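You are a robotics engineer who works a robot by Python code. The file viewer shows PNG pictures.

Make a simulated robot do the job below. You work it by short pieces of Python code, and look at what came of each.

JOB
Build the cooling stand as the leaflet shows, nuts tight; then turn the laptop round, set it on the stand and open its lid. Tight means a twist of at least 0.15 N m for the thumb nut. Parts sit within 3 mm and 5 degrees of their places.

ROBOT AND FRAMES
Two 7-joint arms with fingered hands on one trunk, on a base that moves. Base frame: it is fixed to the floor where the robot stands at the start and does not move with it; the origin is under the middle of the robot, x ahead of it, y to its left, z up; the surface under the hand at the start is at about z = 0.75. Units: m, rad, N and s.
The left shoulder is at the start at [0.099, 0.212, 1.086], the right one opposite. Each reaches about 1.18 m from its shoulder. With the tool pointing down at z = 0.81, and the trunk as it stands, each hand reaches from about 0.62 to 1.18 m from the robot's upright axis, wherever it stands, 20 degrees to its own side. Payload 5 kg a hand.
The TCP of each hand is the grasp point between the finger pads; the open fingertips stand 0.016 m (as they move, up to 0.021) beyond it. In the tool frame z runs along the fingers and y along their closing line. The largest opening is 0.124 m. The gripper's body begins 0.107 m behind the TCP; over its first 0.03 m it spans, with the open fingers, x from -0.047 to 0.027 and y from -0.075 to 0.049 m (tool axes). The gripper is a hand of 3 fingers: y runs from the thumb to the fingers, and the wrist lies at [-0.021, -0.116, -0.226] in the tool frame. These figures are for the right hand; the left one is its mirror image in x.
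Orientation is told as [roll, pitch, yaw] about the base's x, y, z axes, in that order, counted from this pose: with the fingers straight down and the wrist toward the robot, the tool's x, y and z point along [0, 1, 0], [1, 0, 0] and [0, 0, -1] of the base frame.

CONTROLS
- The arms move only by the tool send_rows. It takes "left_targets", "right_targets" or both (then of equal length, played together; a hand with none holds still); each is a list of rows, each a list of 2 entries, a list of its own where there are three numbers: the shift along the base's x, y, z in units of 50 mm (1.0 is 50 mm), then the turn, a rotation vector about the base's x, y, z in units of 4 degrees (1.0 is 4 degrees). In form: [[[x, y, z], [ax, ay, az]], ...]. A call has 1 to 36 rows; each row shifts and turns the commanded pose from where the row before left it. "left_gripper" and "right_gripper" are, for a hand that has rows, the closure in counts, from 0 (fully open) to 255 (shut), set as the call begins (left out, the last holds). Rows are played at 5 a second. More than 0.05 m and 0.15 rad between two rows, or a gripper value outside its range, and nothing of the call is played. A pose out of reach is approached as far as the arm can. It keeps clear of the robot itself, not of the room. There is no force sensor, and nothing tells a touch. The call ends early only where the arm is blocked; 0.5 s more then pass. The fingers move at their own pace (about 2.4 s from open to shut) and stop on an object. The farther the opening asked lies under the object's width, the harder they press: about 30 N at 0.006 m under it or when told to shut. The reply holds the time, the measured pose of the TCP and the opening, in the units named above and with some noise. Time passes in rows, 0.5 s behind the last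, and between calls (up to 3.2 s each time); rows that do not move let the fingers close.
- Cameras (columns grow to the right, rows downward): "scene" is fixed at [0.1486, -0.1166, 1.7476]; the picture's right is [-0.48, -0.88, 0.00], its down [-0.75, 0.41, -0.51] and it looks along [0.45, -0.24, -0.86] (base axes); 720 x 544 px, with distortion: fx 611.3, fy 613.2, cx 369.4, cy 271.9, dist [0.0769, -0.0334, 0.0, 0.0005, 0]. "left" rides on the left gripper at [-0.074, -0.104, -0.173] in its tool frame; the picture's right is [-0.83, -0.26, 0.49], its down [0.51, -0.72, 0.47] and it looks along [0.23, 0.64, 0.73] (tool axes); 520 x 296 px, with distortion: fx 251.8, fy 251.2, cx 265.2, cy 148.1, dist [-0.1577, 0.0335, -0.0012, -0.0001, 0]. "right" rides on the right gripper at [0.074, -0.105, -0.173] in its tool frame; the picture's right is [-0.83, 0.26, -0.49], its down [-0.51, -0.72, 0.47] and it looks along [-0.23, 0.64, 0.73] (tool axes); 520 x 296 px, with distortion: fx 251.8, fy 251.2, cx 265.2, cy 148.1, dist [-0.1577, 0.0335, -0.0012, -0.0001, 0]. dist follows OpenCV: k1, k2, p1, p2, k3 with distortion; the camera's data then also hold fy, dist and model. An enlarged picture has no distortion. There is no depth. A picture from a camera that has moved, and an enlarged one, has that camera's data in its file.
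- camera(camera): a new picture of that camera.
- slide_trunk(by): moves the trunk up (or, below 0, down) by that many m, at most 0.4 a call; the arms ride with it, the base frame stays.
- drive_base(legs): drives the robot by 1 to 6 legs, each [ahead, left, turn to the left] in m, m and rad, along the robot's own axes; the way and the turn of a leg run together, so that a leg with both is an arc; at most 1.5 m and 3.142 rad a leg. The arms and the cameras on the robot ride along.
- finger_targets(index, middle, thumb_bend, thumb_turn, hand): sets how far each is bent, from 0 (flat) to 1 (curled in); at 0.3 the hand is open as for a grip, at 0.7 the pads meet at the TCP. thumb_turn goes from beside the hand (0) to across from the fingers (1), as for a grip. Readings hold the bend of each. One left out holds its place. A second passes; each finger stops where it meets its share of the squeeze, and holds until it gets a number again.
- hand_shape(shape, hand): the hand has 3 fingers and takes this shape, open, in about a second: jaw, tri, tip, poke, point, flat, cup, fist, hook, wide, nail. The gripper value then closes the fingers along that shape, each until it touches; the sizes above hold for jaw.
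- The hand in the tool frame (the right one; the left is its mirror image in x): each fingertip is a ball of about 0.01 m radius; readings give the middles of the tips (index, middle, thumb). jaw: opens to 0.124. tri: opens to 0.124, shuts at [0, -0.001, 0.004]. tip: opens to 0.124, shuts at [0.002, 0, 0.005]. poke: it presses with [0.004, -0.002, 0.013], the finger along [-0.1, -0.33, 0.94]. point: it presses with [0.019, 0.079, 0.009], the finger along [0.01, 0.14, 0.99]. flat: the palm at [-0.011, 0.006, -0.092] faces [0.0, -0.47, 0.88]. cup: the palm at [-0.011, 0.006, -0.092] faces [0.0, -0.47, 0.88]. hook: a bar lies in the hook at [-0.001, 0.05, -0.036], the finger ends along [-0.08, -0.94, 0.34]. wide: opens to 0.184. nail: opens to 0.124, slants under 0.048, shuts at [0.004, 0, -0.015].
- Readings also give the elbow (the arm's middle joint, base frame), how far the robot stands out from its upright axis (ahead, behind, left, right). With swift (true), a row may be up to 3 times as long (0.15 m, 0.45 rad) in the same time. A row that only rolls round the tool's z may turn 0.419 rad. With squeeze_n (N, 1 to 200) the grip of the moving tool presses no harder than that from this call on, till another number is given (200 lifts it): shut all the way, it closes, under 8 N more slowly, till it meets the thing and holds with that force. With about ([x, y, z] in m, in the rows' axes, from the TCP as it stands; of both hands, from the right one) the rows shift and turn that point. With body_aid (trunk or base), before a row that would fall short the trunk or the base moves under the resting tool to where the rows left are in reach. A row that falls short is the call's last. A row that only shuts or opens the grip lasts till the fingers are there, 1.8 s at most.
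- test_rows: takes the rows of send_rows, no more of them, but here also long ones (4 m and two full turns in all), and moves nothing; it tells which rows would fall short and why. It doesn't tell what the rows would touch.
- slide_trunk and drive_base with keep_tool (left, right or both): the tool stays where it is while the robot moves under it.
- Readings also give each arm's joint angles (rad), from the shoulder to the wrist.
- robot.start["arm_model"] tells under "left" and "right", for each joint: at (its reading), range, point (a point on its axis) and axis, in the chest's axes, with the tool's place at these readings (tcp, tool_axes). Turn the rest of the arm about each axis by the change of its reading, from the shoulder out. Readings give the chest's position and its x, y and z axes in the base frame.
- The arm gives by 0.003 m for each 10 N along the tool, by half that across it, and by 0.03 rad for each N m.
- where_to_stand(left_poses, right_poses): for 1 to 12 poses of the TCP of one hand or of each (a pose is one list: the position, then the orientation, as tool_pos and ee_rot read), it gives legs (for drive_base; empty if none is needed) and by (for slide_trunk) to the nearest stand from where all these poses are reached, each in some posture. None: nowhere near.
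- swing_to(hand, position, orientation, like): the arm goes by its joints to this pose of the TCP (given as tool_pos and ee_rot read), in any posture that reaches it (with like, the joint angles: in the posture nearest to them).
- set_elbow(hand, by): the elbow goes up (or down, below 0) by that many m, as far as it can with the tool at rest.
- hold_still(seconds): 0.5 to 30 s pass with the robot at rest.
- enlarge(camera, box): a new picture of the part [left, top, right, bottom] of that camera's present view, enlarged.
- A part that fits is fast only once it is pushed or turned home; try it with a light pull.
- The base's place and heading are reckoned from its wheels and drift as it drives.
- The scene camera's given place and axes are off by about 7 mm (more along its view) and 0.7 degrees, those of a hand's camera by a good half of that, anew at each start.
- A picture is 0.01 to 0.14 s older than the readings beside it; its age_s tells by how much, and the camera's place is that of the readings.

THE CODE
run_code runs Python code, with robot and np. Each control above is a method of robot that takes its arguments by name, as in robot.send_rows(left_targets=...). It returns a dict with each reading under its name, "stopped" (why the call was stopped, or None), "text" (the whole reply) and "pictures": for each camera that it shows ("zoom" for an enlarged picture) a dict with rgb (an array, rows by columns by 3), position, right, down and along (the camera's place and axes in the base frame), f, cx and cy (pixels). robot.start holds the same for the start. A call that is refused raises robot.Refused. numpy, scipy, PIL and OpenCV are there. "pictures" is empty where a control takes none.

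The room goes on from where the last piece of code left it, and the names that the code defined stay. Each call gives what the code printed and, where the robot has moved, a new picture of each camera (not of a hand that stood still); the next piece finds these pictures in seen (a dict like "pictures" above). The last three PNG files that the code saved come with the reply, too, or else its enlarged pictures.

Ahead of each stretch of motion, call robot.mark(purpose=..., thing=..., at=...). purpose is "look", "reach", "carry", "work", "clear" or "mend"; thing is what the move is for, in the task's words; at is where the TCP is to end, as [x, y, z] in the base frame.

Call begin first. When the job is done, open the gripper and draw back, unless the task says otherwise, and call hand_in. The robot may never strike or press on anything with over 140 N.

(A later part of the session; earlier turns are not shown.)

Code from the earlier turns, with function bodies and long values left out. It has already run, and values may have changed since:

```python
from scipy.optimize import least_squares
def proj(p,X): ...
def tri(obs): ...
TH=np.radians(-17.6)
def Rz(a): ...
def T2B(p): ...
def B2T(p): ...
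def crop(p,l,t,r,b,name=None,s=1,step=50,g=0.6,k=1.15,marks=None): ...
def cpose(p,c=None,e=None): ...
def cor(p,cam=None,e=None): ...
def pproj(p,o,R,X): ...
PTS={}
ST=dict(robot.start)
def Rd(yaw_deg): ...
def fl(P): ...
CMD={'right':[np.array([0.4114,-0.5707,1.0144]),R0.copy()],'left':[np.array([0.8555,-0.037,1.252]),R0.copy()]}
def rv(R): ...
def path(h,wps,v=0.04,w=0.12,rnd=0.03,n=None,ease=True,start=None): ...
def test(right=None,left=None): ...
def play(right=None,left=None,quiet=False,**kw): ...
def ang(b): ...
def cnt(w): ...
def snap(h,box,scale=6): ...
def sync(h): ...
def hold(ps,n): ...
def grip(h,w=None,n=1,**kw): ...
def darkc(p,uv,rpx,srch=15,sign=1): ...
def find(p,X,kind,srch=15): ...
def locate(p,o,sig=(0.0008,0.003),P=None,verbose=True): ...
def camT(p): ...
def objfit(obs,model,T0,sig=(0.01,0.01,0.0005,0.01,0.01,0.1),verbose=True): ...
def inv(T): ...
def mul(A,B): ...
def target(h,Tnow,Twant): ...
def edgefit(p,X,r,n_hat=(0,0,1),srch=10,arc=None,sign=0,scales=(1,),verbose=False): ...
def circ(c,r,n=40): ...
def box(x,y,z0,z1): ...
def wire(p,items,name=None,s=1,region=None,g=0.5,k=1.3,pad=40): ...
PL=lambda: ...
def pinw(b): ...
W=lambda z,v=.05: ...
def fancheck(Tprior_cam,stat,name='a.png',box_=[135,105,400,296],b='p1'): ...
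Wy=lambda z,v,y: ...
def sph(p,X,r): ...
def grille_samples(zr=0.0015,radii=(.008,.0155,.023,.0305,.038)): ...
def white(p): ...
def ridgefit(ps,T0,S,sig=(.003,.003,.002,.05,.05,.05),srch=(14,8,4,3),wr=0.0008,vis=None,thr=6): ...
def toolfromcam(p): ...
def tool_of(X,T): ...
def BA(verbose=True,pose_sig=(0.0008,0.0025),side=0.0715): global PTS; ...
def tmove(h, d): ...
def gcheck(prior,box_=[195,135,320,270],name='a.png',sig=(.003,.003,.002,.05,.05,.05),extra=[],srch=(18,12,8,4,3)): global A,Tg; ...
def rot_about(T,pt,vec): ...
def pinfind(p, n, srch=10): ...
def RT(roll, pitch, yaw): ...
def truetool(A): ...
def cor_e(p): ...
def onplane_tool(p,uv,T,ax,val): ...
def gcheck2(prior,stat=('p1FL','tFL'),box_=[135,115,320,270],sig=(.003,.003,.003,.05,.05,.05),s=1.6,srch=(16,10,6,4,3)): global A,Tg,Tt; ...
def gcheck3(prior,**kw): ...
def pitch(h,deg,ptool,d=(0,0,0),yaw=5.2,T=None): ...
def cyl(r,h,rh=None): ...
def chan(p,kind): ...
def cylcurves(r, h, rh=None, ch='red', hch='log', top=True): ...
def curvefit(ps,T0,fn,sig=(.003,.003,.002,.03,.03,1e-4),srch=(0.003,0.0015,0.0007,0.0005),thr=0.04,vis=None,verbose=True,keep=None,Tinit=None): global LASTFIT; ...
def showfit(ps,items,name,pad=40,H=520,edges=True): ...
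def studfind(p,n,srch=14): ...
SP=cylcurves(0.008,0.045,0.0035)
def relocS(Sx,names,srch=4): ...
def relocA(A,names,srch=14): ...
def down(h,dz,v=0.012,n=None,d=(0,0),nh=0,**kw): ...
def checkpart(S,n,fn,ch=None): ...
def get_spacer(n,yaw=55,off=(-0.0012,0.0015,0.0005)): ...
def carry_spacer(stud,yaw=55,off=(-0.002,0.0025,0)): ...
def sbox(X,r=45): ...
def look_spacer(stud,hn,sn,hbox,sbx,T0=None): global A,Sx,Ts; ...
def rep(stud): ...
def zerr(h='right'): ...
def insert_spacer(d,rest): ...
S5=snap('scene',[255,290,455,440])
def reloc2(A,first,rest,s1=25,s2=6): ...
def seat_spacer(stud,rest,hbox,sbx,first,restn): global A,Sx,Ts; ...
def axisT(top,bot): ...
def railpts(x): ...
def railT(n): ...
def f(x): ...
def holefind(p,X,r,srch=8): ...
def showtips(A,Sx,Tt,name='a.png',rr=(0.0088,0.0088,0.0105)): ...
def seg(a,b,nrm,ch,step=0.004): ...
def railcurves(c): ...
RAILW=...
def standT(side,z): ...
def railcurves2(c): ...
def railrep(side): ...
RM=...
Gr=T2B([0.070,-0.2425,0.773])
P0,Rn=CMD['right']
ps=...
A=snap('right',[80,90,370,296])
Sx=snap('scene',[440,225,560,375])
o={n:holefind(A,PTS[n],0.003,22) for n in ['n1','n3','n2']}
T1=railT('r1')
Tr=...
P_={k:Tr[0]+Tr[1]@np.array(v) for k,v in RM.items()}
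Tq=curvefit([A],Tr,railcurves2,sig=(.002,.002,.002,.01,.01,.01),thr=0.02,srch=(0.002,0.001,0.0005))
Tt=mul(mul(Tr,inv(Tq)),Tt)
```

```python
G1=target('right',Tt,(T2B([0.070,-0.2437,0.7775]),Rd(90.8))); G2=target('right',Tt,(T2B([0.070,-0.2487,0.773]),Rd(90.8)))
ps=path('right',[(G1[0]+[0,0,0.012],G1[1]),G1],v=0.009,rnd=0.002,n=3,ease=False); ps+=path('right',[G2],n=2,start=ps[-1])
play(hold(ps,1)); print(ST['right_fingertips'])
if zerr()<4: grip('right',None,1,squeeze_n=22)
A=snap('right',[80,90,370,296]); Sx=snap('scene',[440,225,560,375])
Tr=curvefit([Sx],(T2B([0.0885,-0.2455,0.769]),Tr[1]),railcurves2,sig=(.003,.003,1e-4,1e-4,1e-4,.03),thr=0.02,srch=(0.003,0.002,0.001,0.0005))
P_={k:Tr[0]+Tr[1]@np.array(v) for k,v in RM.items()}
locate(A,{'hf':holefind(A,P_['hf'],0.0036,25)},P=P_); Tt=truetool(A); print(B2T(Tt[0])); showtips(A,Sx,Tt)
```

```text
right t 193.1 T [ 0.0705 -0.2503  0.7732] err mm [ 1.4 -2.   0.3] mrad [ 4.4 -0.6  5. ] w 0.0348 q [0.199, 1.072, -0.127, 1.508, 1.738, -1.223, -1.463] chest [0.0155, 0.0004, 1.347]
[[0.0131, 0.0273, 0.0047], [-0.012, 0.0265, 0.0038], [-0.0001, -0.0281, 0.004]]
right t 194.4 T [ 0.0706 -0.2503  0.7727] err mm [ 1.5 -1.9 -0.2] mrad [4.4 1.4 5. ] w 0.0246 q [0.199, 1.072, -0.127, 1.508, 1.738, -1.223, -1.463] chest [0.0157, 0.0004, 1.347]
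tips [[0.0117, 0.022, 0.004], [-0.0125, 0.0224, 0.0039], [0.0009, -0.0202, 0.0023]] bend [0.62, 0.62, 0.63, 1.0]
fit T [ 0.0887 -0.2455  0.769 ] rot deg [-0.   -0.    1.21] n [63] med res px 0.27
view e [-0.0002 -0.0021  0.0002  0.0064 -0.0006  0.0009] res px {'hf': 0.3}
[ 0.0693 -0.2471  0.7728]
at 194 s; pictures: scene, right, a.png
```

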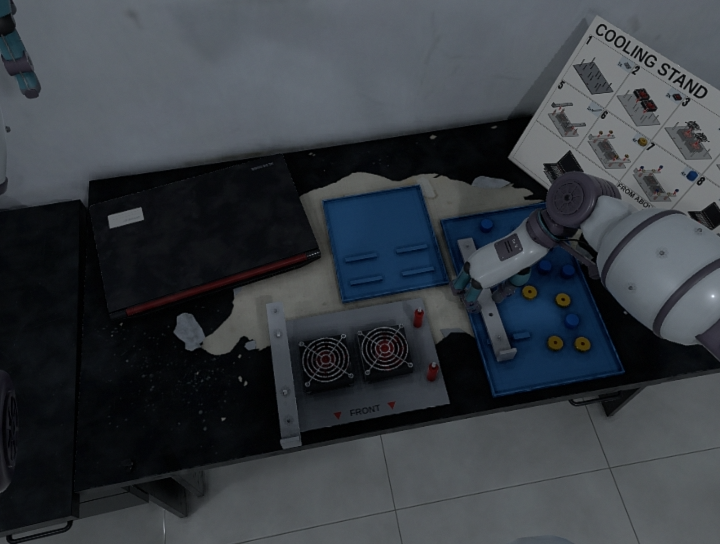

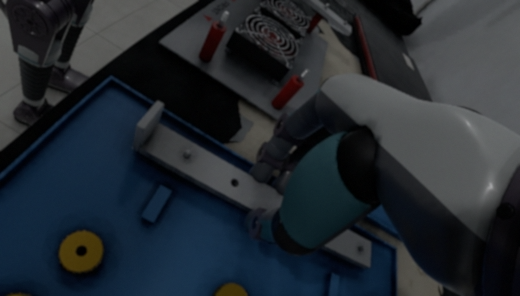

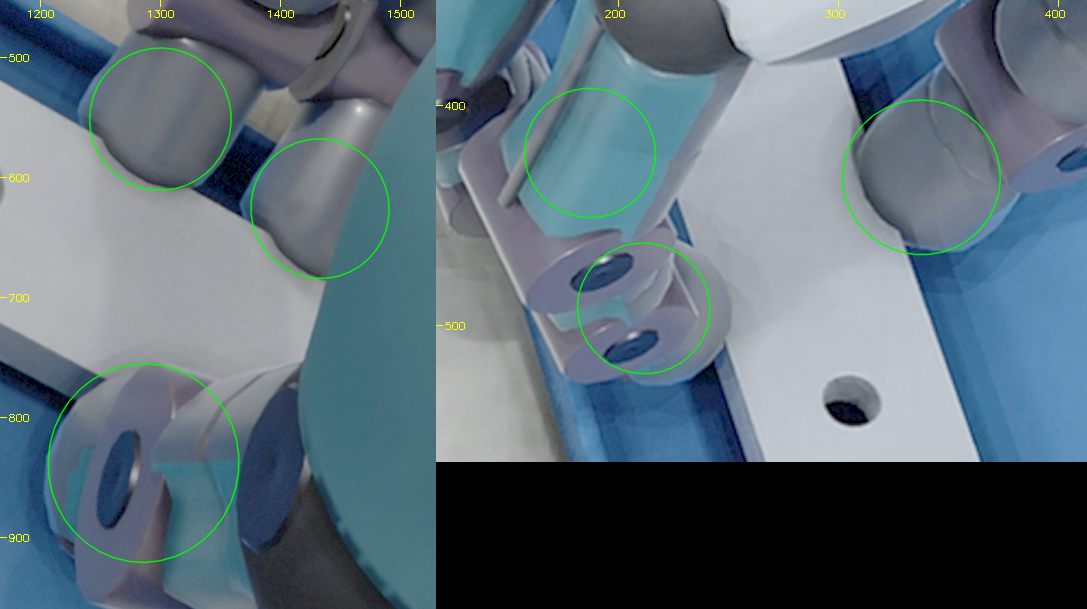

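```python
A.pop('e'); Tt=truetool(A)
Tr=curvefit([A,Sx],(T2B([0.0887,-0.2490,0.769]),Tr[1]),railcurves2,sig=(.003,.003,1e-3,1e-2,1e-2,.03),thr=0.02,srch=(0.002,0.001,0.0005))
HT=mul(inv(Tt),Tr); print(HT[0])
robot.mark(purpose='carry',thing='rail',at=fl(T2B([-0.019,-0.12,0.813])))
Tw=standT('R',0.8205+0.008+0.009)
G=target('right',Tr,Tw); P0,Rn=CMD['right']
ps=path('right',[(P0+[0,0,0.015],Rn)],v=0.008,n=2)
ps+=path('right',[(P0+Rz(TH)@[-0.005,0.003,0.06],Rn),(np.r_[(P0+Rz(TH)@[-0.03,0.04,0])[:2],0.862],G[1]),(G[0]+Rz(TH)@[0.01,-0.02,0.02],G[1]),G],v=0.028,rnd=0.018,start=ps[-1])
print(len(ps),test(ps)[:40]); play(hold(ps,1)); print(ST['right_fingertips'])
A=snap('right',[80,30,380,285]); Sx=snap('scene',[390,260,480,425])
crop(A,0,0,A['rgb'].shape[1],A['rgb'].shape[0],'b.png',s=0.5,step=100,marks=[proj(cor(A),PTS[n]) for n in PTS if n[0] in 'pt'])
```

```text
fit T [ 0.0893 -0.2485  0.7685] rot deg [ 0.11 -0.52  0.95] n [85, 111] med res px 0.37
[-0.018   0.001   0.0032]
12 every row is in reach
right fingertips a
right t 197.3 T [-0.0197 -0.1202  0.8411] err mm [ 0.1 -0.6 -0.9] mrad [2.3 3.3 3.5] w 0.0237 q [0.031, 1.162, -0.087, 1.965, 1.63, -1.056, -1.045] chest [0.0158, 0.0004, 1.3469]
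[[0.013, 0.0219, 0.0036], [-0.0119, 0.0229, 0.0046], [0.0009, -0.0202, 0.0023]]
at 197 s; pictures: scene, right, b.png
```

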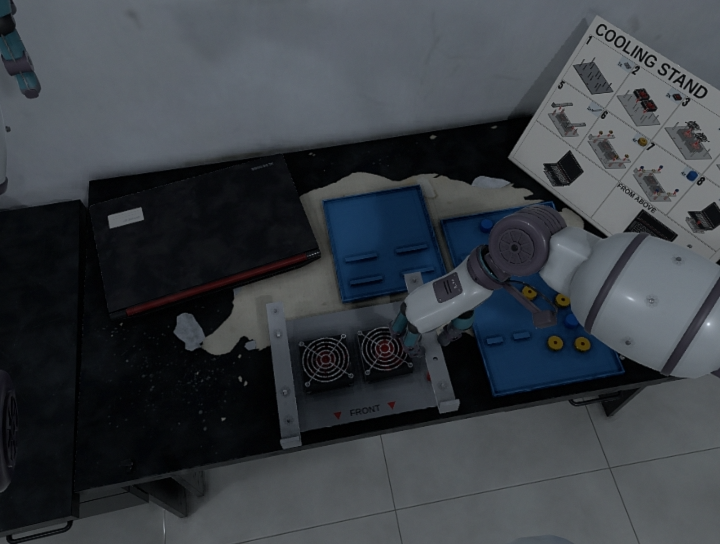

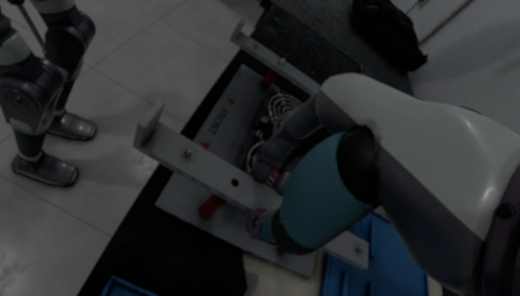

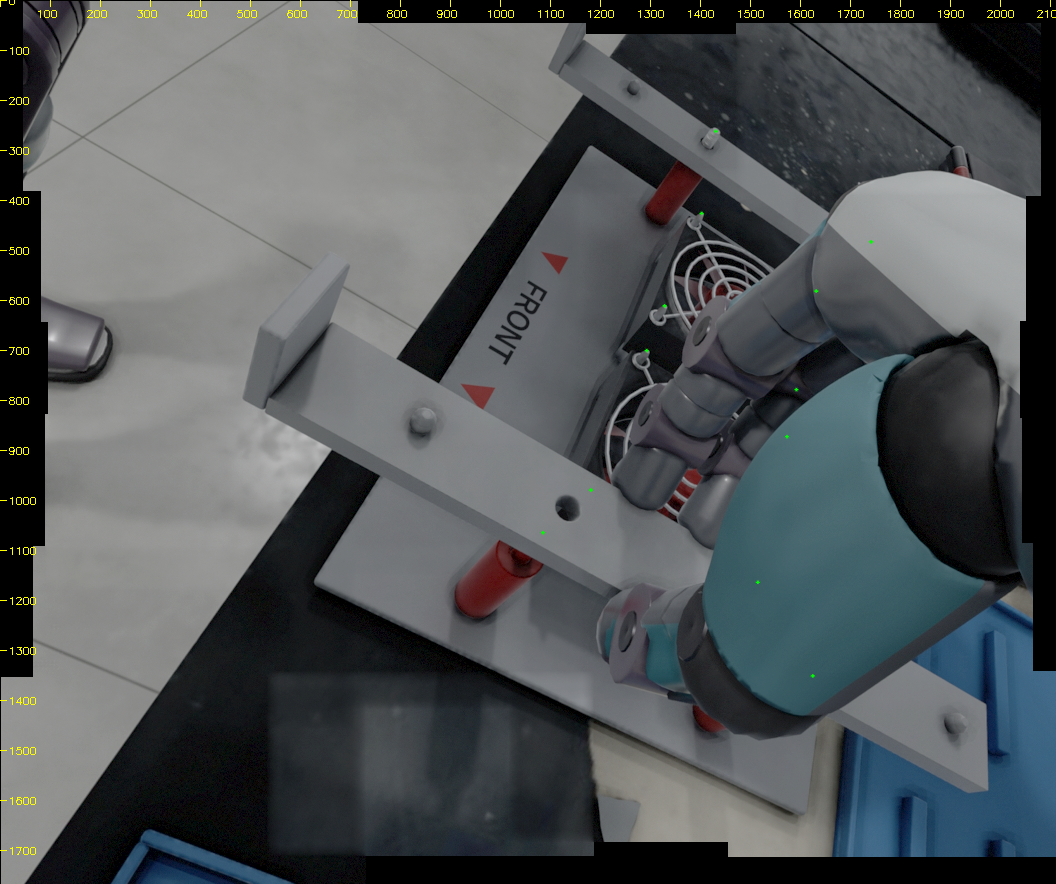

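```python
S7=snap('scene',[255,260,480,455])
print({n:(studfind(S7,n,5)-proj(cor(S7),PTS[n])).round(1) for n in ['tBL','tFL']})
def platecurves(c,hx=0.10,hy=0.14):
    return [seg((-hx,-hy,0),(-hx,hy,0),(-1,0,0),'|log'),seg((hx,-hy,0),(hx,hy,0),(1,0,0),'|log'),seg((-hx,-hy,0),(hx,-hy,0),(0,-1,0),'|log'),seg((-hx,hy,0),(hx,hy,0),(0,1,0),'|log')]
Tp=curvefit([S7],(T2B([0,0,0.756]),Rz(TH)),platecurves,sig=(.003,.003,1e-4,1e-4,1e-4,.03),thr=0.02,srch=(0.002,0.001,0.0005))
Tp=curvefit([S5],(T2B([0,0,0.756]),Rz(TH)),platecurves,sig=(.003,.003,1e-4,1e-4,1e-4,.03),thr=0.02,srch=(0.002,0.001,0.0005))
o=reloc2(A,['p2FL','p1FR'],['tFL','p1FL'],s1=8,s2=5)
Tq=curvefit([A,S7],(PTS['tFR']-[0,0,0.0195],Rz(TH)),SP,sig=(.002,.002,.002,.001,.001,1e-4),srch=(0.002,0.001,0.0005))
Tq=curvefit([A],(PTS['tFR']-[0,0,0.0195],Rz(TH)),SP,sig=(.002,.002,1e-4,.001,.001,1e-4),srch=(0.002,0.001,0.0005))
Tt=truetool(A)
Tr=curvefit([A,Sx],mul(Tt,HT),railcurves2,sig=(.003,.003,.003,.05,.05,.03),thr=0.02,srch=(0.0025,0.0015,0.0007,0.0005)); railrep('R')
```

```text
{'tBL': array([0. , 0.2]), 'tFL': array([0.2, 0.5])}
fit T [-0.0002  0.0003  0.756 ] rot deg [-0.   -0.    0.02] n [136] med res px 0.27
fit T [-0.0001  0.0002  0.7561] rot deg [-0.   -0.   -0.03] n [213] med res px 0.82
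view e [-0.0002 -0.0007  0.0007 -0.0008 -0.0006  0.0011] res px {'p2FL': 0.3, 'p1FR': 0.4, 'tFL': 1.2, 'p1FL': 0.9}
fit T [-0.0505 -0.1203  0.805 ] rot deg [-0.   -0.02  0.  ] n [78, 32] med res px 0.49
fit T [-0.0499 -0.1188  0.801 ] rot deg [ 0.   -0.01  0.  ] n [79] med res px 0.44
fit T [ 0.     -0.1193  0.8368] rot deg [-0.45  1.77 -0.09] n [122, 75] med res px 0.63
B hole bottom - stud top mm [-0.5  0.6  6.8]
F hole bottom - stud top mm [-0.6  0.9  9.9]
at 197 s; pictures: a.png
```

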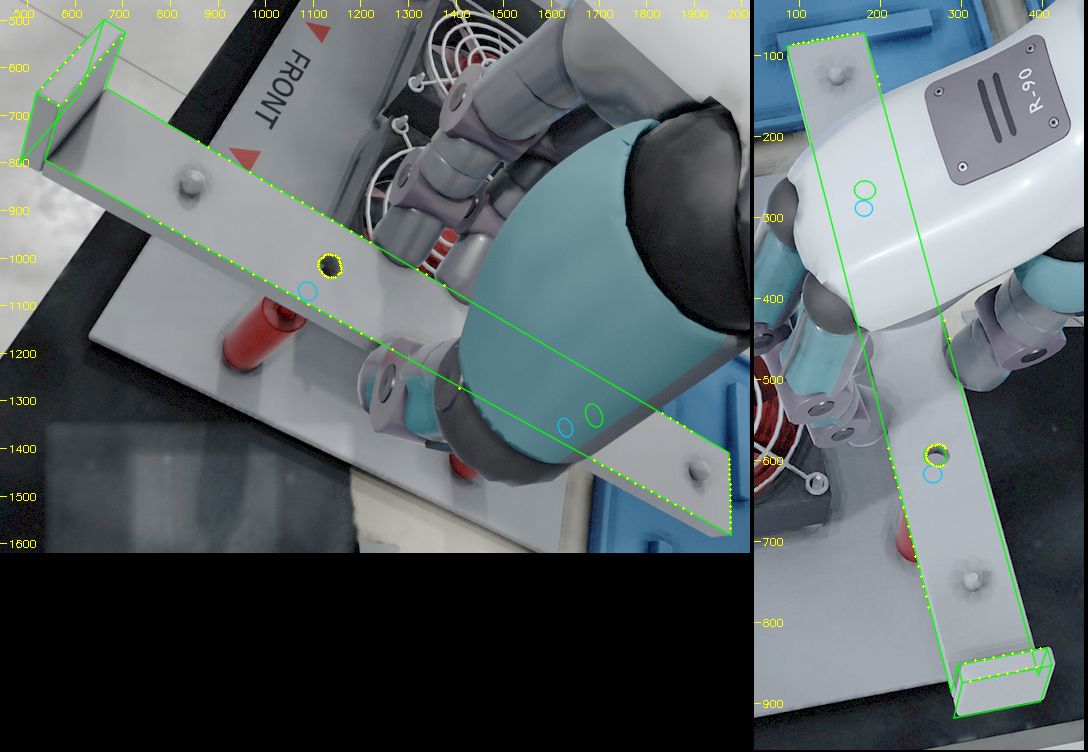

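```python
def locmix(p,o,objs,sig=(0.001,0.004),srch=(0.002,0.001,0.0005),thr=0.02,P=None):
    """camera correction from points o and from edges of objects [(T,fn)] with known poses"""
    P=P or PTS; X=np.array([P[n] for n in o]).reshape(-1,3); uv=np.array(list(o.values())).reshape(-1,2)
    for sr in srch:
        D=[]
        for T,fn in objs:
            try: curvefit([p],T,fn,sig=(1e-6,)*6,srch=(sr,),thr=thr,verbose=False); D+=[(T[0]+d[4]@T[1].T,d[5],d[6]) for d in LASTFIT]
            except ValueError: pass
        XX,Q,N=[np.vstack([d[i] for d in D]) for i in range(3)]
        e0=p.get('e',np.zeros(6))
        def f(d):
            e=e0+d; oo,R=cpose(p,None,e); r=((pproj(p,oo,R,XX)-Q)*N).sum(1)/3
            return np.r_[np.sign(r)*0.5*np.sqrt(np.log1p((r/0.5)**2)),((pproj(p,oo,R,X)-uv)/0.8).ravel() if len(X) else [],e/np.repeat(sig,3)]
        s=least_squares(f,np.zeros(6),x_scale=0.001); p['e']=e0+s.x
    print('e',p['e'].round(4),'n',len(XX),'med px',(3*np.median(np.abs(s.fun[:len(XX)]))).round(2),'pts',(0.8*s.fun[len(XX):-6]).round(1))
TPL=(T2B([0,0,0.756]),Rz(TH))
locmix(A,o,[(TPL,platecurves)])
Tq=curvefit([A],(PTS['tFR']-[0,0,0.0195],Rz(TH)),SP,sig=(.002,.002,1e-4,.001,.001,1e-4),srch=(0.002,0.001,0.0005))
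a=wire(A,[((PTS['tFR']-[0,0,0.0195],Rz(TH)),cyl(.008,.045,.003),(0,255,0))],'b.png',s=2.5)
wire(A,[(TPL,box(0.1,0.14,-0.005,0),(0,255,0))],'c.png',s=0.7)
Tt=truetool(A)
Tr=curvefit([A,Sx],Tr,railcurves2,sig=(.003,.003,.003,.05,.05,.03),thr=0.02,srch=(0.0015,0.0007,0.0005)); railrep('R')
```

```text
e [-0.001  -0.0009  0.0006 -0.0016  0.002  -0.0002] n 114 med px 0.46 pts [-0.4 -0.4 -0.2 -0.7 -0.6  0.9  0.1 -0.9]
fit T [-0.0499 -0.1188  0.801 ] rot deg [-0.   -0.02 -0.  ] n [79] med res px 0.42
Traceback (most recent call last):
  File "code141", line 21, in <module>
    wire(A,[(TPL,box(0.1,0.14,-0.005,0),(0,255,0))],'c.png',s=0.7)
                 ~~~^^^^^^^^^^^^^^^^^^^
  File "code28", line 8, in box
    s=np.array([[x[0],y[0]],[x[1],y[0]],[x[1],y[1]],[x[0],y[1]],[x[0],y[0]]]); L=[np.c_[s,np.full(5,z)] for z in (z0,z1)]
                 ~^^^
TypeError: 'float' object is not subscriptable
at 197 s; pictures: b.png
```

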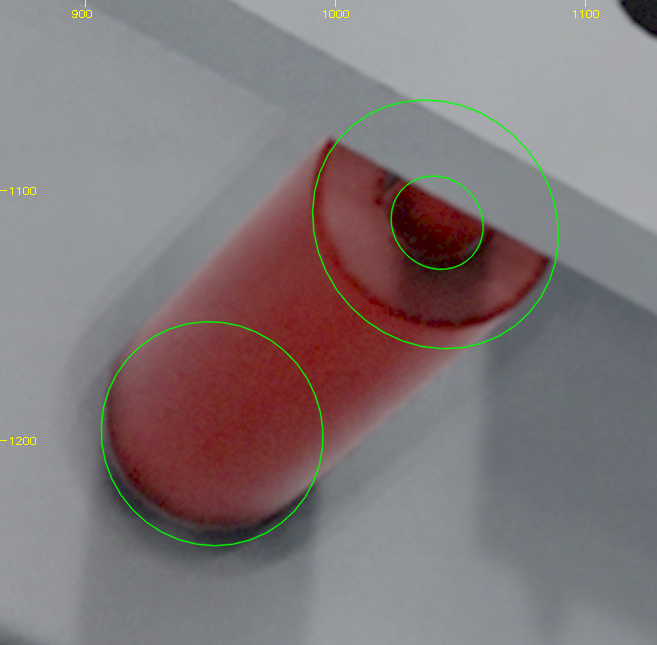

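```python
Tt=truetool(A)
Tr=curvefit([A,Sx],Tr,railcurves2,sig=(.003,.003,.003,.05,.05,.03),thr=0.02,srch=(0.0015,0.0007,0.0005)); HT=mul(inv(Tt),Tr)
Tw=standT('R',0.8205+0.008+0.0025); Tw=(Tw[0]+Rz(TH)@[0,0.0003,0],Tw[1])
play(hold(path('right',[target('right',Tr,Tw)],v=0.005,n=2),1))
def lookR():
    global A,Sx,Tt,Tr
    A=snap('right',[110,30,380,285]); Sx=snap('scene',[390,260,480,425])
    o=reloc2(A,['p2FL','p1FR'],['tFL','p1FL'],s1=12,s2=5); locmix(A,o,[(TPL,platecurves)]); Tt=truetool(A)
    Tr=curvefit([A,Sx],mul(Tt,HT),railcurves2,sig=(.003,.003,.003,.05,.05,.03),thr=0.02,srch=(0.002,0.001,0.0007,0.0005)); railrep('R')
lookR()
```

```text
fit T [-0.0004 -0.12    0.8379] rot deg [-0.73  1.96  0.11] n [115, 97] med res px 0.5
right t 198.0 T [-0.0188 -0.1205  0.834 ] err mm [ 0.4 -0.9 -0.5] mrad [ 5.4 -0.7  6. ] w 0.0237 q [-0.007, 1.15, -0.066, 1.97, 1.614, -1.014, -1.077] chest [0.0158, 0.0003, 1.3469]
view e [-0.0007 -0.0011  0.0004  0.0021 -0.0023  0.0007] res px {'p2FL': 0.3, 'p1FR': 0.5, 'tFL': 1.0, 'p1FL': 0.9}
e [-0.0015 -0.0016 -0.0001  0.      0.0006 -0.001 ] n 114 med px 0.44 pts [-0.4 -0.3 -0.3 -0.9 -0.6  0.5  0.2 -1. ]
fit T [-0.0002 -0.1194  0.8303] rot deg [ 0.01 -0.22  0.13] n [112, 97] med res px 0.37
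B hole bottom - stud top mm [-0.5  0.8  2. ]
F hole bottom - stud top mm [-0.6  0.7  1.7]
at 198 s; pictures: scene, right, a.png
```

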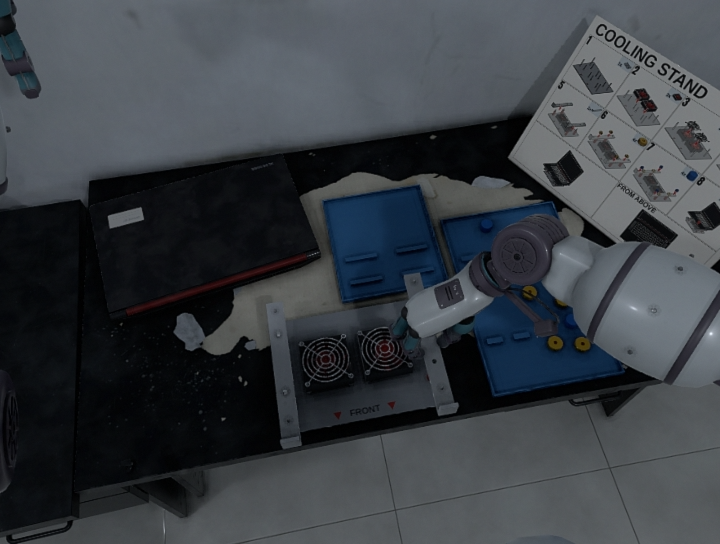

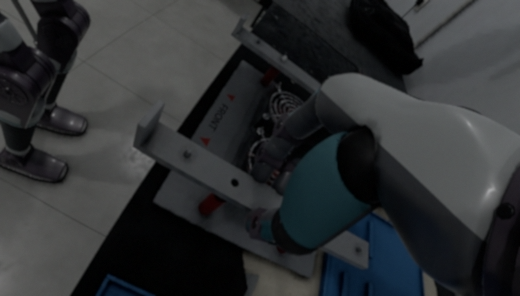

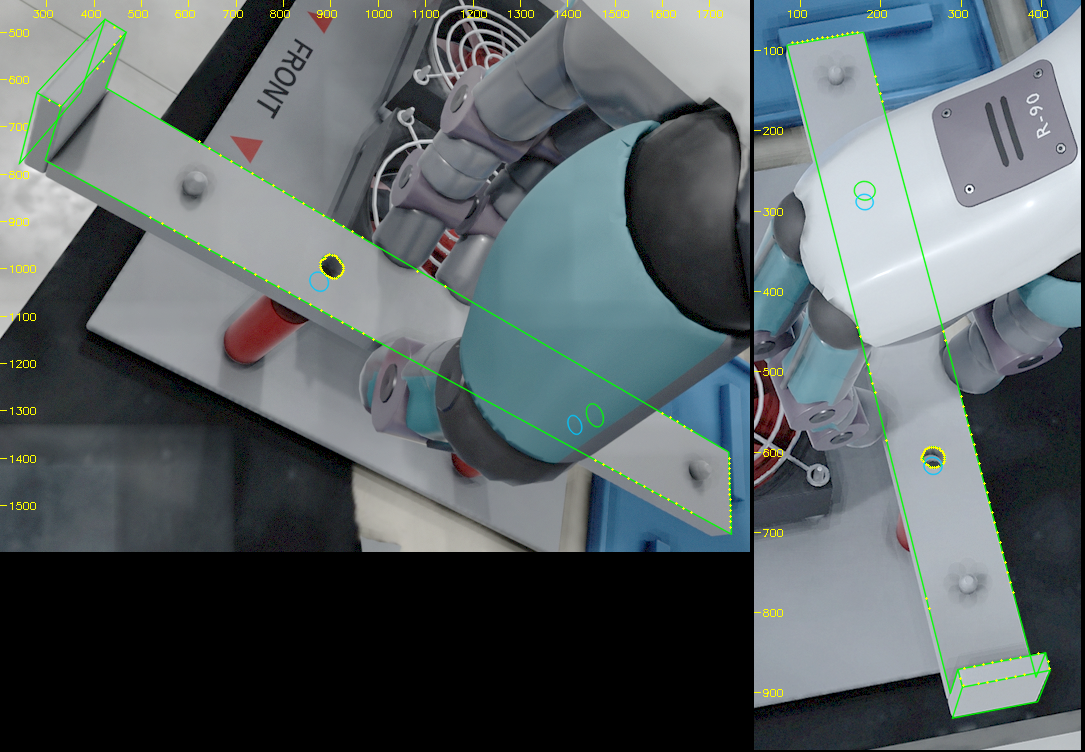

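```python
HT=mul(inv(Tt),Tr)
play(path('right',[tmove('right',[0.0004,-0.0004,-0.001]),tmove('right',[0.0004,-0.0004,-0.0105])],v=0.004,rnd=0.001,n=3))
print(ST['right_fingertips']); lookR()
```

```text
right t 199.1 T [-0.0186 -0.1218  0.8235] err mm [ 0.2 -1.9 -0.5] mrad [ 3.4 -0.6  6. ] w 0.0238 q [0.002, 1.136, -0.084, 1.953, 1.606, -1.012, -1.091] chest [0.0157, 0.0003, 1.3469]
[[0.013, 0.0219, 0.0036], [-0.0119, 0.0229, 0.0046], [0.0009, -0.0202, 0.0023]]
view e [-0.0001 -0.0014  0.0004  0.0024  0.0003  0.0016] res px {'p2FL': 0.4, 'p1FR': 0.6, 'tFL': 1.1, 'p1FL': 0.8}
e [-0.0008 -0.0019 -0.0004  0.0001  0.0026  0.0007] n 116 med px 0.28 pts [-0.3 -0.4  0.  -0.9 -0.6  0.8  0.1 -1.1]
fit T [ 0.0006 -0.1204  0.82  ] rot deg [ 0.02 -0.14  0.2 ] n [120, 91] med res px 0.47
B hole bottom - stud top mm [ 0.3 -0.1 -8.4]
F hole bottom - stud top mm [ 0.2 -0.4 -8.6]
at 199 s; pictures: scene, right, a.png
```

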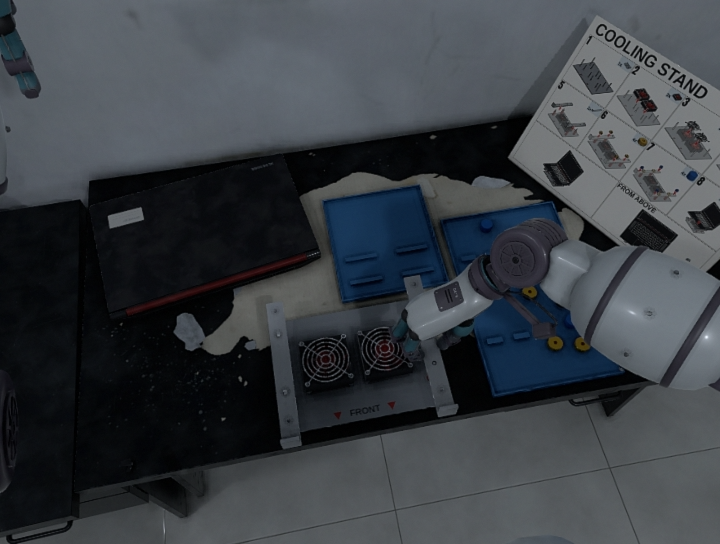

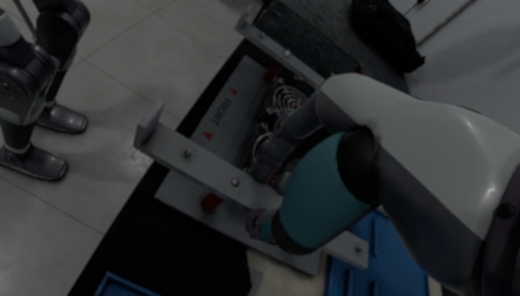

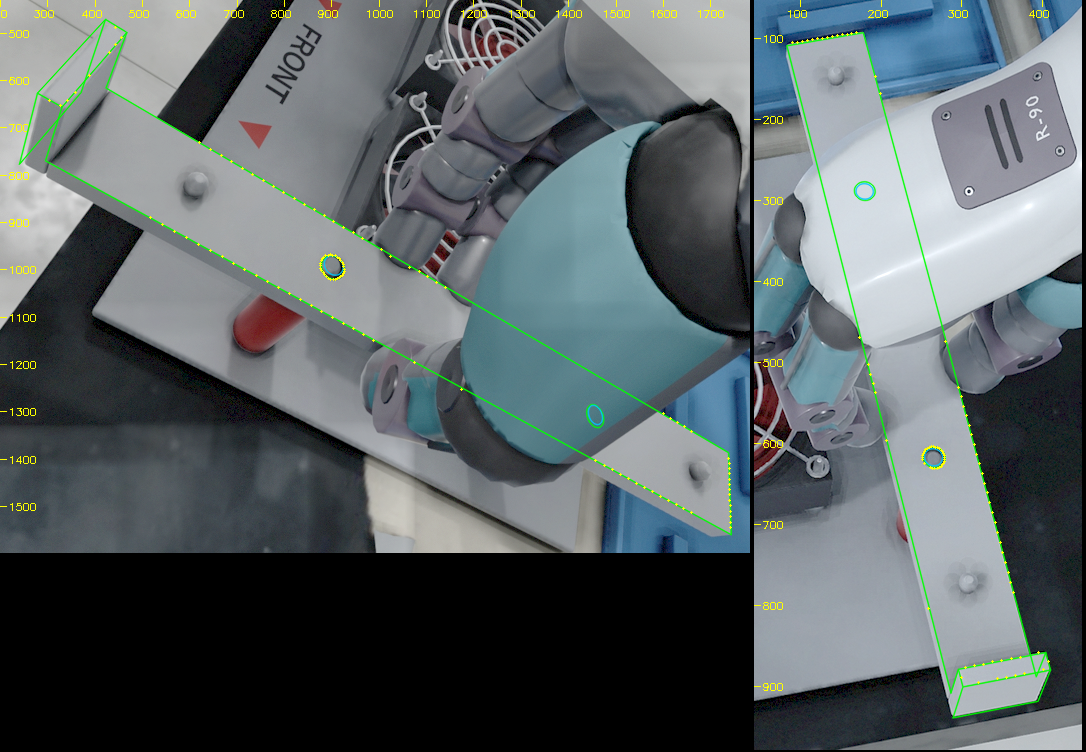

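```python
down('right',0.008,n=2,d=(-0.0002,0.0003))
grip('right',0.032,2)
lookR()
```

```text
right t 199.9 T [-0.0192 -0.1211  0.8167] err mm [-0.2 -1.5  0.7] mrad [ 5.4 -0.7  6. ] w 0.0246 q [0.007, 1.127, -0.094, 1.944, 1.6, -1.011, -1.101] chest [0.0158, 0.0003, 1.3469]
right t 201.3 T [-0.0192 -0.1211  0.8167] err mm [-0.2 -1.5  0.7] mrad [ 3.4 -0.6  6. ] w 0.0326 q [0.007, 1.127, -0.094, 1.944, 1.599, -1.009, -1.1] chest [0.0157, 0.0004, 1.3469]
tips [[0.0126, 0.0251, 0.0046], [-0.0116, 0.0251, 0.0054], [0.0006, -0.0262, 0.0035]] bend [0.6, 0.6, 0.59, 1.0]
view e [-0.0004 -0.001   0.0003  0.0017 -0.0003  0.0019] res px {'p2FL': 0.5, 'p1FR': 0.5, 'tFL': 1.0, 'p1FL': 0.9}
e [-0.0012 -0.0014 -0.0001  0.0001  0.0028  0.0005] n 106 med px 0.27 pts [-0.5 -0.2  0.  -0.7 -0.4  0.8 -0.1 -1. ]
fit T [ 0.0011 -0.1198  0.8107] rot deg [ 0.03 -0.23 -0.03] n [118, 76] med res px 0.63
B hole bottom - stud top mm [  0.8   0.2 -17.6]
F hole bottom - stud top mm [  0.7   0.4 -18. ]
at 201 s; pictures: scene, right, a.png
```

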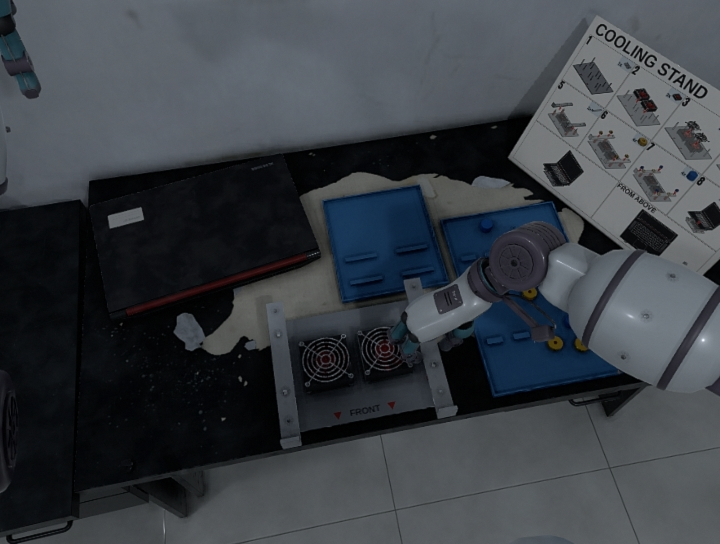

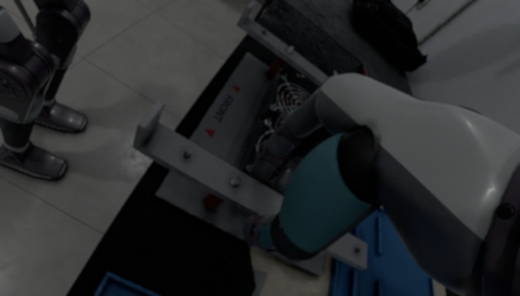

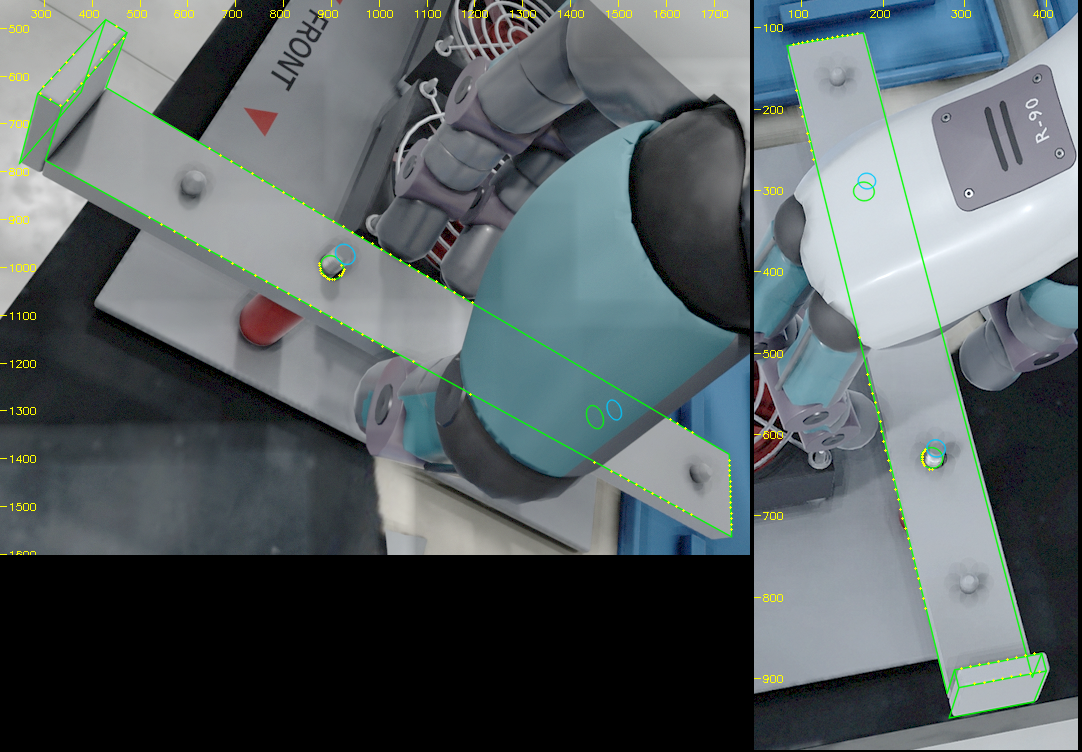

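```python
print(ST["right joints allow a turn about the tool's z of"])
print([j['range'] for j in robot.start['arm_model']['right']['joints']] if 'joints' in robot.start['arm_model']['right'] else robot.start['arm_model']['right'])
for st in ['tFR','tBR','tFL','tBL']:
    Pz=PTS[st]+[0,0,0.012]
    for sg,ys in (('+',range(100,261,10)),('-',range(80,-131,-10))):
        ps=[(Pz+[0,0,0.05],Rd(90)),(Pz,Rd(90))]+[(Pz,Rd(y)) for y in ys]
        t=test(ps); print(st,sg,t[:260].replace('\n',' '))
```

```text
[3.84, -2.618]
{'at': [0.14207, 1.06535, 1.31004, 2.26875, 1.49156, -1.79874, 0.21101], 'range': [[-1.15192, 2.96706], [-0.40143, 2.56563], [-2.56563, 2.56563], [0.03491, 2.51327], [-2.86234, 2.86234], [-2.00713, 2.00713], [-3.00197, 3.00197]], 'point': [[0.02, -0.128, 0.0], [0.02, -0.2117, 0.0], [0.0298, -0.3373, -0.0688], [0.0577, -0.6471, -0.1979], [0.0711, -0.6532, -0.0529], [0.0891, -0.5919, 0.2405], [0.1417, -0.5919, 0.2246]], 'axis': [[0.0, -1.0, 0.0], [-0.9899, 0.0, -0.1416], [0.0686, -0.875, -0.4793], [-0.9884, -0.1248, 0.0865], [0.0597, 0.204, 0.9772], [0.0609, -0.9778, 0.2004], [0.9571, 0.0002, -0.2898]], 'slides': [False, False, False, False, False, False, False], 'tcp': [0.3156, -0.5705, 0.1268], 'tool_axes': [[-0.0002, 1.0, 0.0001], [0.8074, 0.0001, 0.59], [0.59, 0.0002, -0.8074]]}
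tFR + every row is in reach right fingertips at the last pose, as now bent (base frame): [[0.422, -0.411, 0.827], [0.4, -0.4, 0.827], [0.434, -0.36, 0.829]]
tFR - right hand would fall short: row 24 (row 24: joint 2, 6 at its end (1 is at the shoulder); short by 0.001 m and 0.087 rad; another posture of the arm reaches the last pose; with body_aid the robot looks for a place from which the rows are in reach) right finge
tBR + right hand would fall short: row 18, 19 (row 18: joint 7 at its end (1 is at the shoulder); short by 0.0 m and 0.157 rad; another posture of the arm reaches the last pose; with body_aid the robot looks for a place from which the rows are in reach) right finger
tBR - every row is in reach right fingertips at the last pose, as now bent (base frame): [[0.503, -0.437, 0.827], [0.49, -0.416, 0.827], [0.539, -0.399, 0.829]]
tFL + every row is in reach right fingertips at the last pose, as now bent (base frame): [[0.494, -0.182, 0.827], [0.472, -0.171, 0.827], [0.506, -0.131, 0.829]]
tFL - right hand would fall short: row 21, 22, 23, 24 (row 21: joint 2, 6 at its end (1 is at the shoulder); short by 0.003 m and 0.192 rad; another posture of the arm reaches the last pose; with body_aid the robot looks for a place from which the rows are in reach)
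tBL + every row is in reach right fingertips at the last pose, as now bent (base frame): [[0.59, -0.212, 0.827], [0.567, -0.201, 0.827], [0.602, -0.161, 0.829]]
tBL - right hand would fall short: row 21, 22, 23, 24 (row 21: joint 2, 6 at its end (1 is at the shoulder); short by 0.001 m and 0.07 rad; another posture of the arm reaches the last pose; with body_aid the robot looks for a place from which the rows are in reach)
at 201 s; pictures: scene
```

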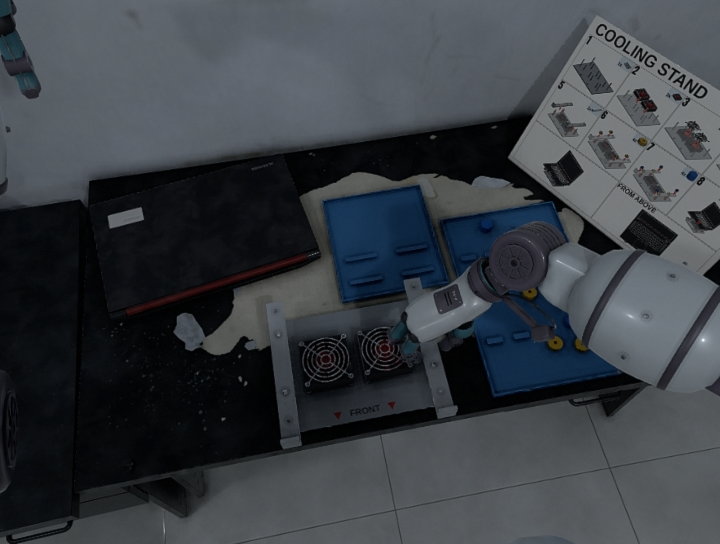

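```python
NUT=cylcurves(0.013,0.009,0.003,ch='yellow')
robot.mark(purpose='clear',thing='rail',at=fl(CMD['right'][0]+[0,0,0.04]))
def hover_part(X,yaw,thing,w,zup=0.865,zh=0.024,zg=0.770):
    P0,Rn=CMD['right']; G=np.r_[X[:2],zg]+Rz(TH)@[-0.0005,0.0012,0]
    robot.mark(purpose='reach',thing=thing,at=fl(G))
    d=(G-P0)*[1,1,0]; d/=np.linalg.norm(d); y0=yaw_of(Rn,yaw)
    up=np.r_[P0[:2],zup-0.008]; n=max(1,int(abs(yaw-y0)//100)+1); a=up+0.03*d+[0,0,0.012]; b=np.r_[G[:2],zup]-0.035*d
    wp=[(up,Rn)]+[(a+(b-a)*k/n,Rd(y0+(yaw-y0)*(0.05+0.87*k/n))) for k in range(n+1)]+[(G+[0,0,zh+0.025],Rd(yaw)),(G+[0,0,zh],Rd(yaw))]
    ps=path('right',wp,v=0.035,w=0.13,rnd=0.016)
    print(len(ps),test(ps)[:40]); play(hold(ps,1),right_gripper=cnt(w))
YAW=[90.]
def yaw_of(R,near=None):
    y=Rz(TH).T@R[:,1]; a=np.degrees(np.arctan2(y[1],y[0])); a+=360*np.round((YAW[0]-a)/360); return a
hover_part(PTS['n1'],110,'thumb nut',0.036); YAW[0]=110
A=snap('right',[100,120,330,296]); Sx=snap('scene',[490,245,590,360])
crop(A,0,0,A['rgb'].shape[1],A['rgb'].shape[0],'a.png',s=0.6,step=100,marks=[proj(cor(A),PTS[n]) for n in PTS if n[0] in 'n'])
crop(Sx,0,0,720,700,'b.png',s=1,step=100,marks=[proj(cor(Sx),PTS[n]) for n in PTS if n[0] in 'n'])
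```

```text
11 every row is in reach
right fingertips a
right t 203.9 T [ 0.0711 -0.3319  0.7951] err mm [-0.2 -1.   1.1] mrad [ 8.5 -0.1  5.2] w 0.0361 q [0.323, 1.119, -0.185, 1.319, 1.794, -1.515, -1.861] chest [0.0157, 0.0004, 1.3467]
at 204 s; pictures: scene, right, a.png, b.png
```

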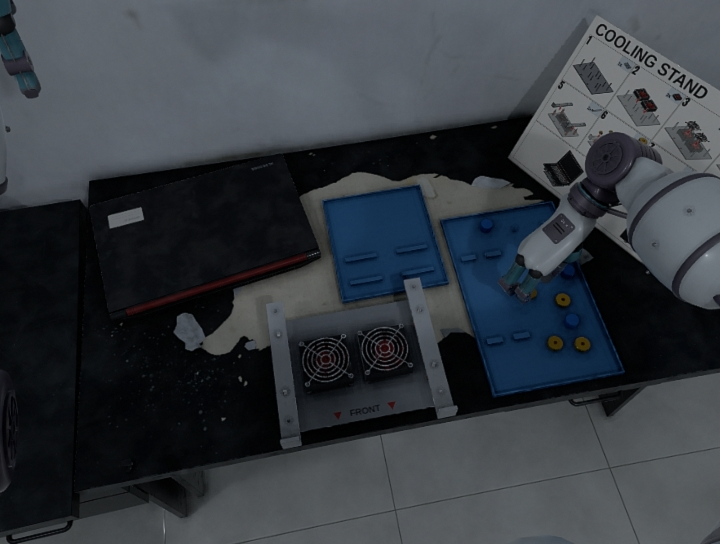

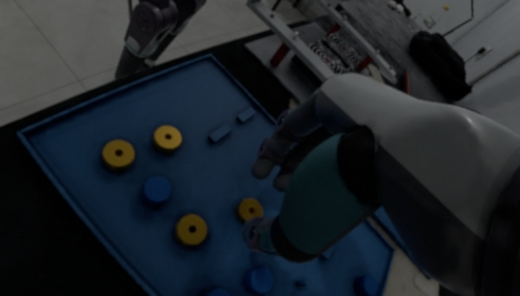

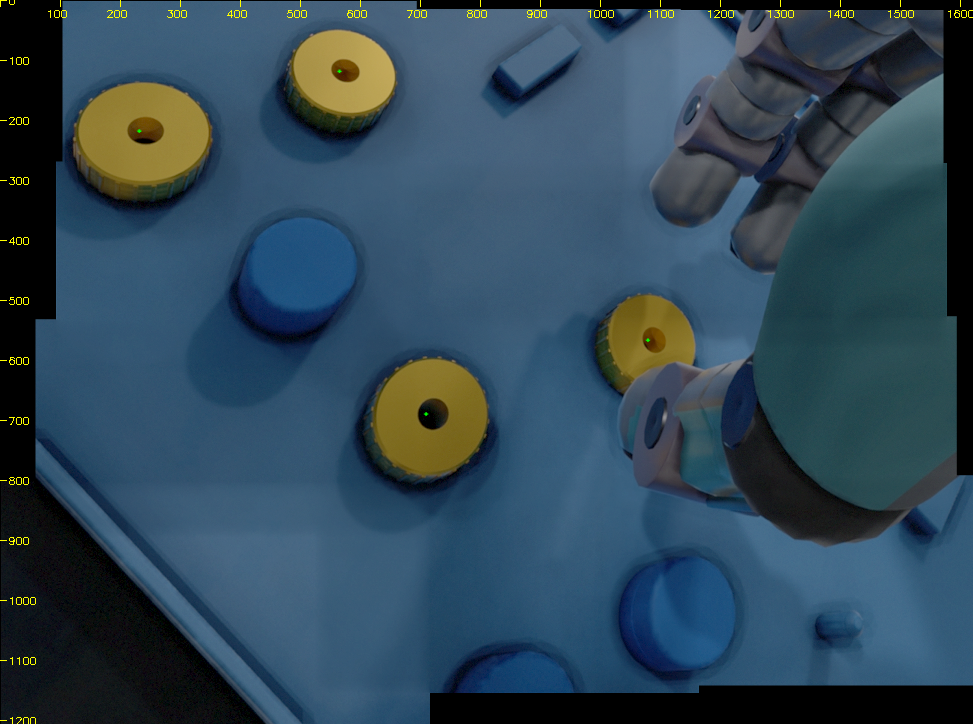

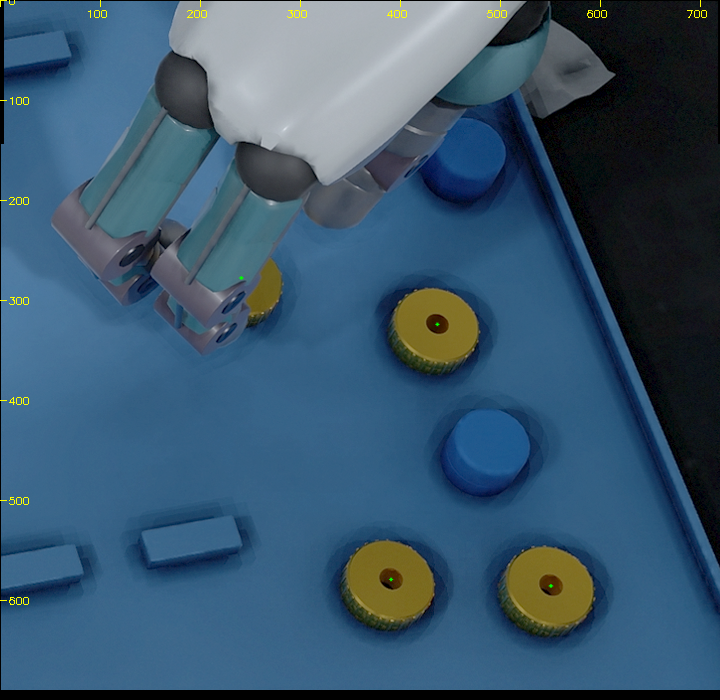

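```python
o={n:holefind(A,PTS[n],0.003,16) for n in ['n1','n2','n3','n4']}
locate(A,o,sig=(0.0015,0.004)); Tt=truetool(A); print(B2T(Tt[0]),np.degrees(Rz(TH).T@rv(Tt[1]@Rd(110).T)))
X,res=tri([(cor(A),506,437),(cor(Sx),489,443)]); print('cap c4 top',B2T(X),res)
X2,res=tri([(cor(A),1147,1015),(cor(Sx),468,150)]); print('cap c2 top',B2T(X2),res)
AN1,SN1=A,Sx
Rw=Rd(110); Tw=(np.r_[PTS['n1'][:2],0.7703]-Rw@[0,0.0015,0],Rw)
G=target('right',Tt,Tw)
play(hold(path('right',[(G[0]+[0,0,0.014],G[1]),G],v=0.008,rnd=0.002),1)); print(ST['right_fingertips'])
A=snap('right',[100,120,330,296]); o={n:holefind(A,PTS[n],0.003,16) for n in ['n2','n3','n4']}
locate(A,o,sig=(0.0015,0.004)); Tt=truetool(A); print(B2T(Tt[0]),'nut in tool',1000*tool_of(PTS['n1'],Tt))
crop(A,800,150,1500,850,'a.png',s=1.2)
```

```text
view e [-0.0006 -0.0011  0.0001 -0.0034 -0.0045 -0.0028] res px {'n1': 1.1, 'n2': 1.5, 'n3': 1.1, 'n4': 0.6}
[ 0.0704 -0.3319  0.7945] [0.149  0.061  0.4813]
cap c4 top [ 0.0029 -0.3844  0.7686] [0.0002, 0.0002]
cap c2 top [ 0.0897 -0.3941  0.809 ] [0.01, 0.01]
right t 205.3 T [ 0.0732 -0.3334  0.7704] err mm [-0.  -1.   0.6] mrad [-1.   5.1  4.6] w 0.0361 q [0.349, 1.086, -0.209, 1.272, 1.759, -1.508, -1.881] chest [0.0157, 0.0005, 1.3467]
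[[0.0125, 0.027, 0.0042], [-0.012, 0.0268, 0.005], [-0.0006, -0.0285, 0.0033]]
view e [-0.0003 -0.0016  0.0006 -0.0012 -0.0037 -0.0051] res px {'n2': 0.7, 'n3': 1.2, 'n4': 0.9}
[ 0.0727 -0.3337  0.7708] nut in tool [0.2844 1.8949 7.1214]
at 205 s; pictures: scene, right, a.png
```

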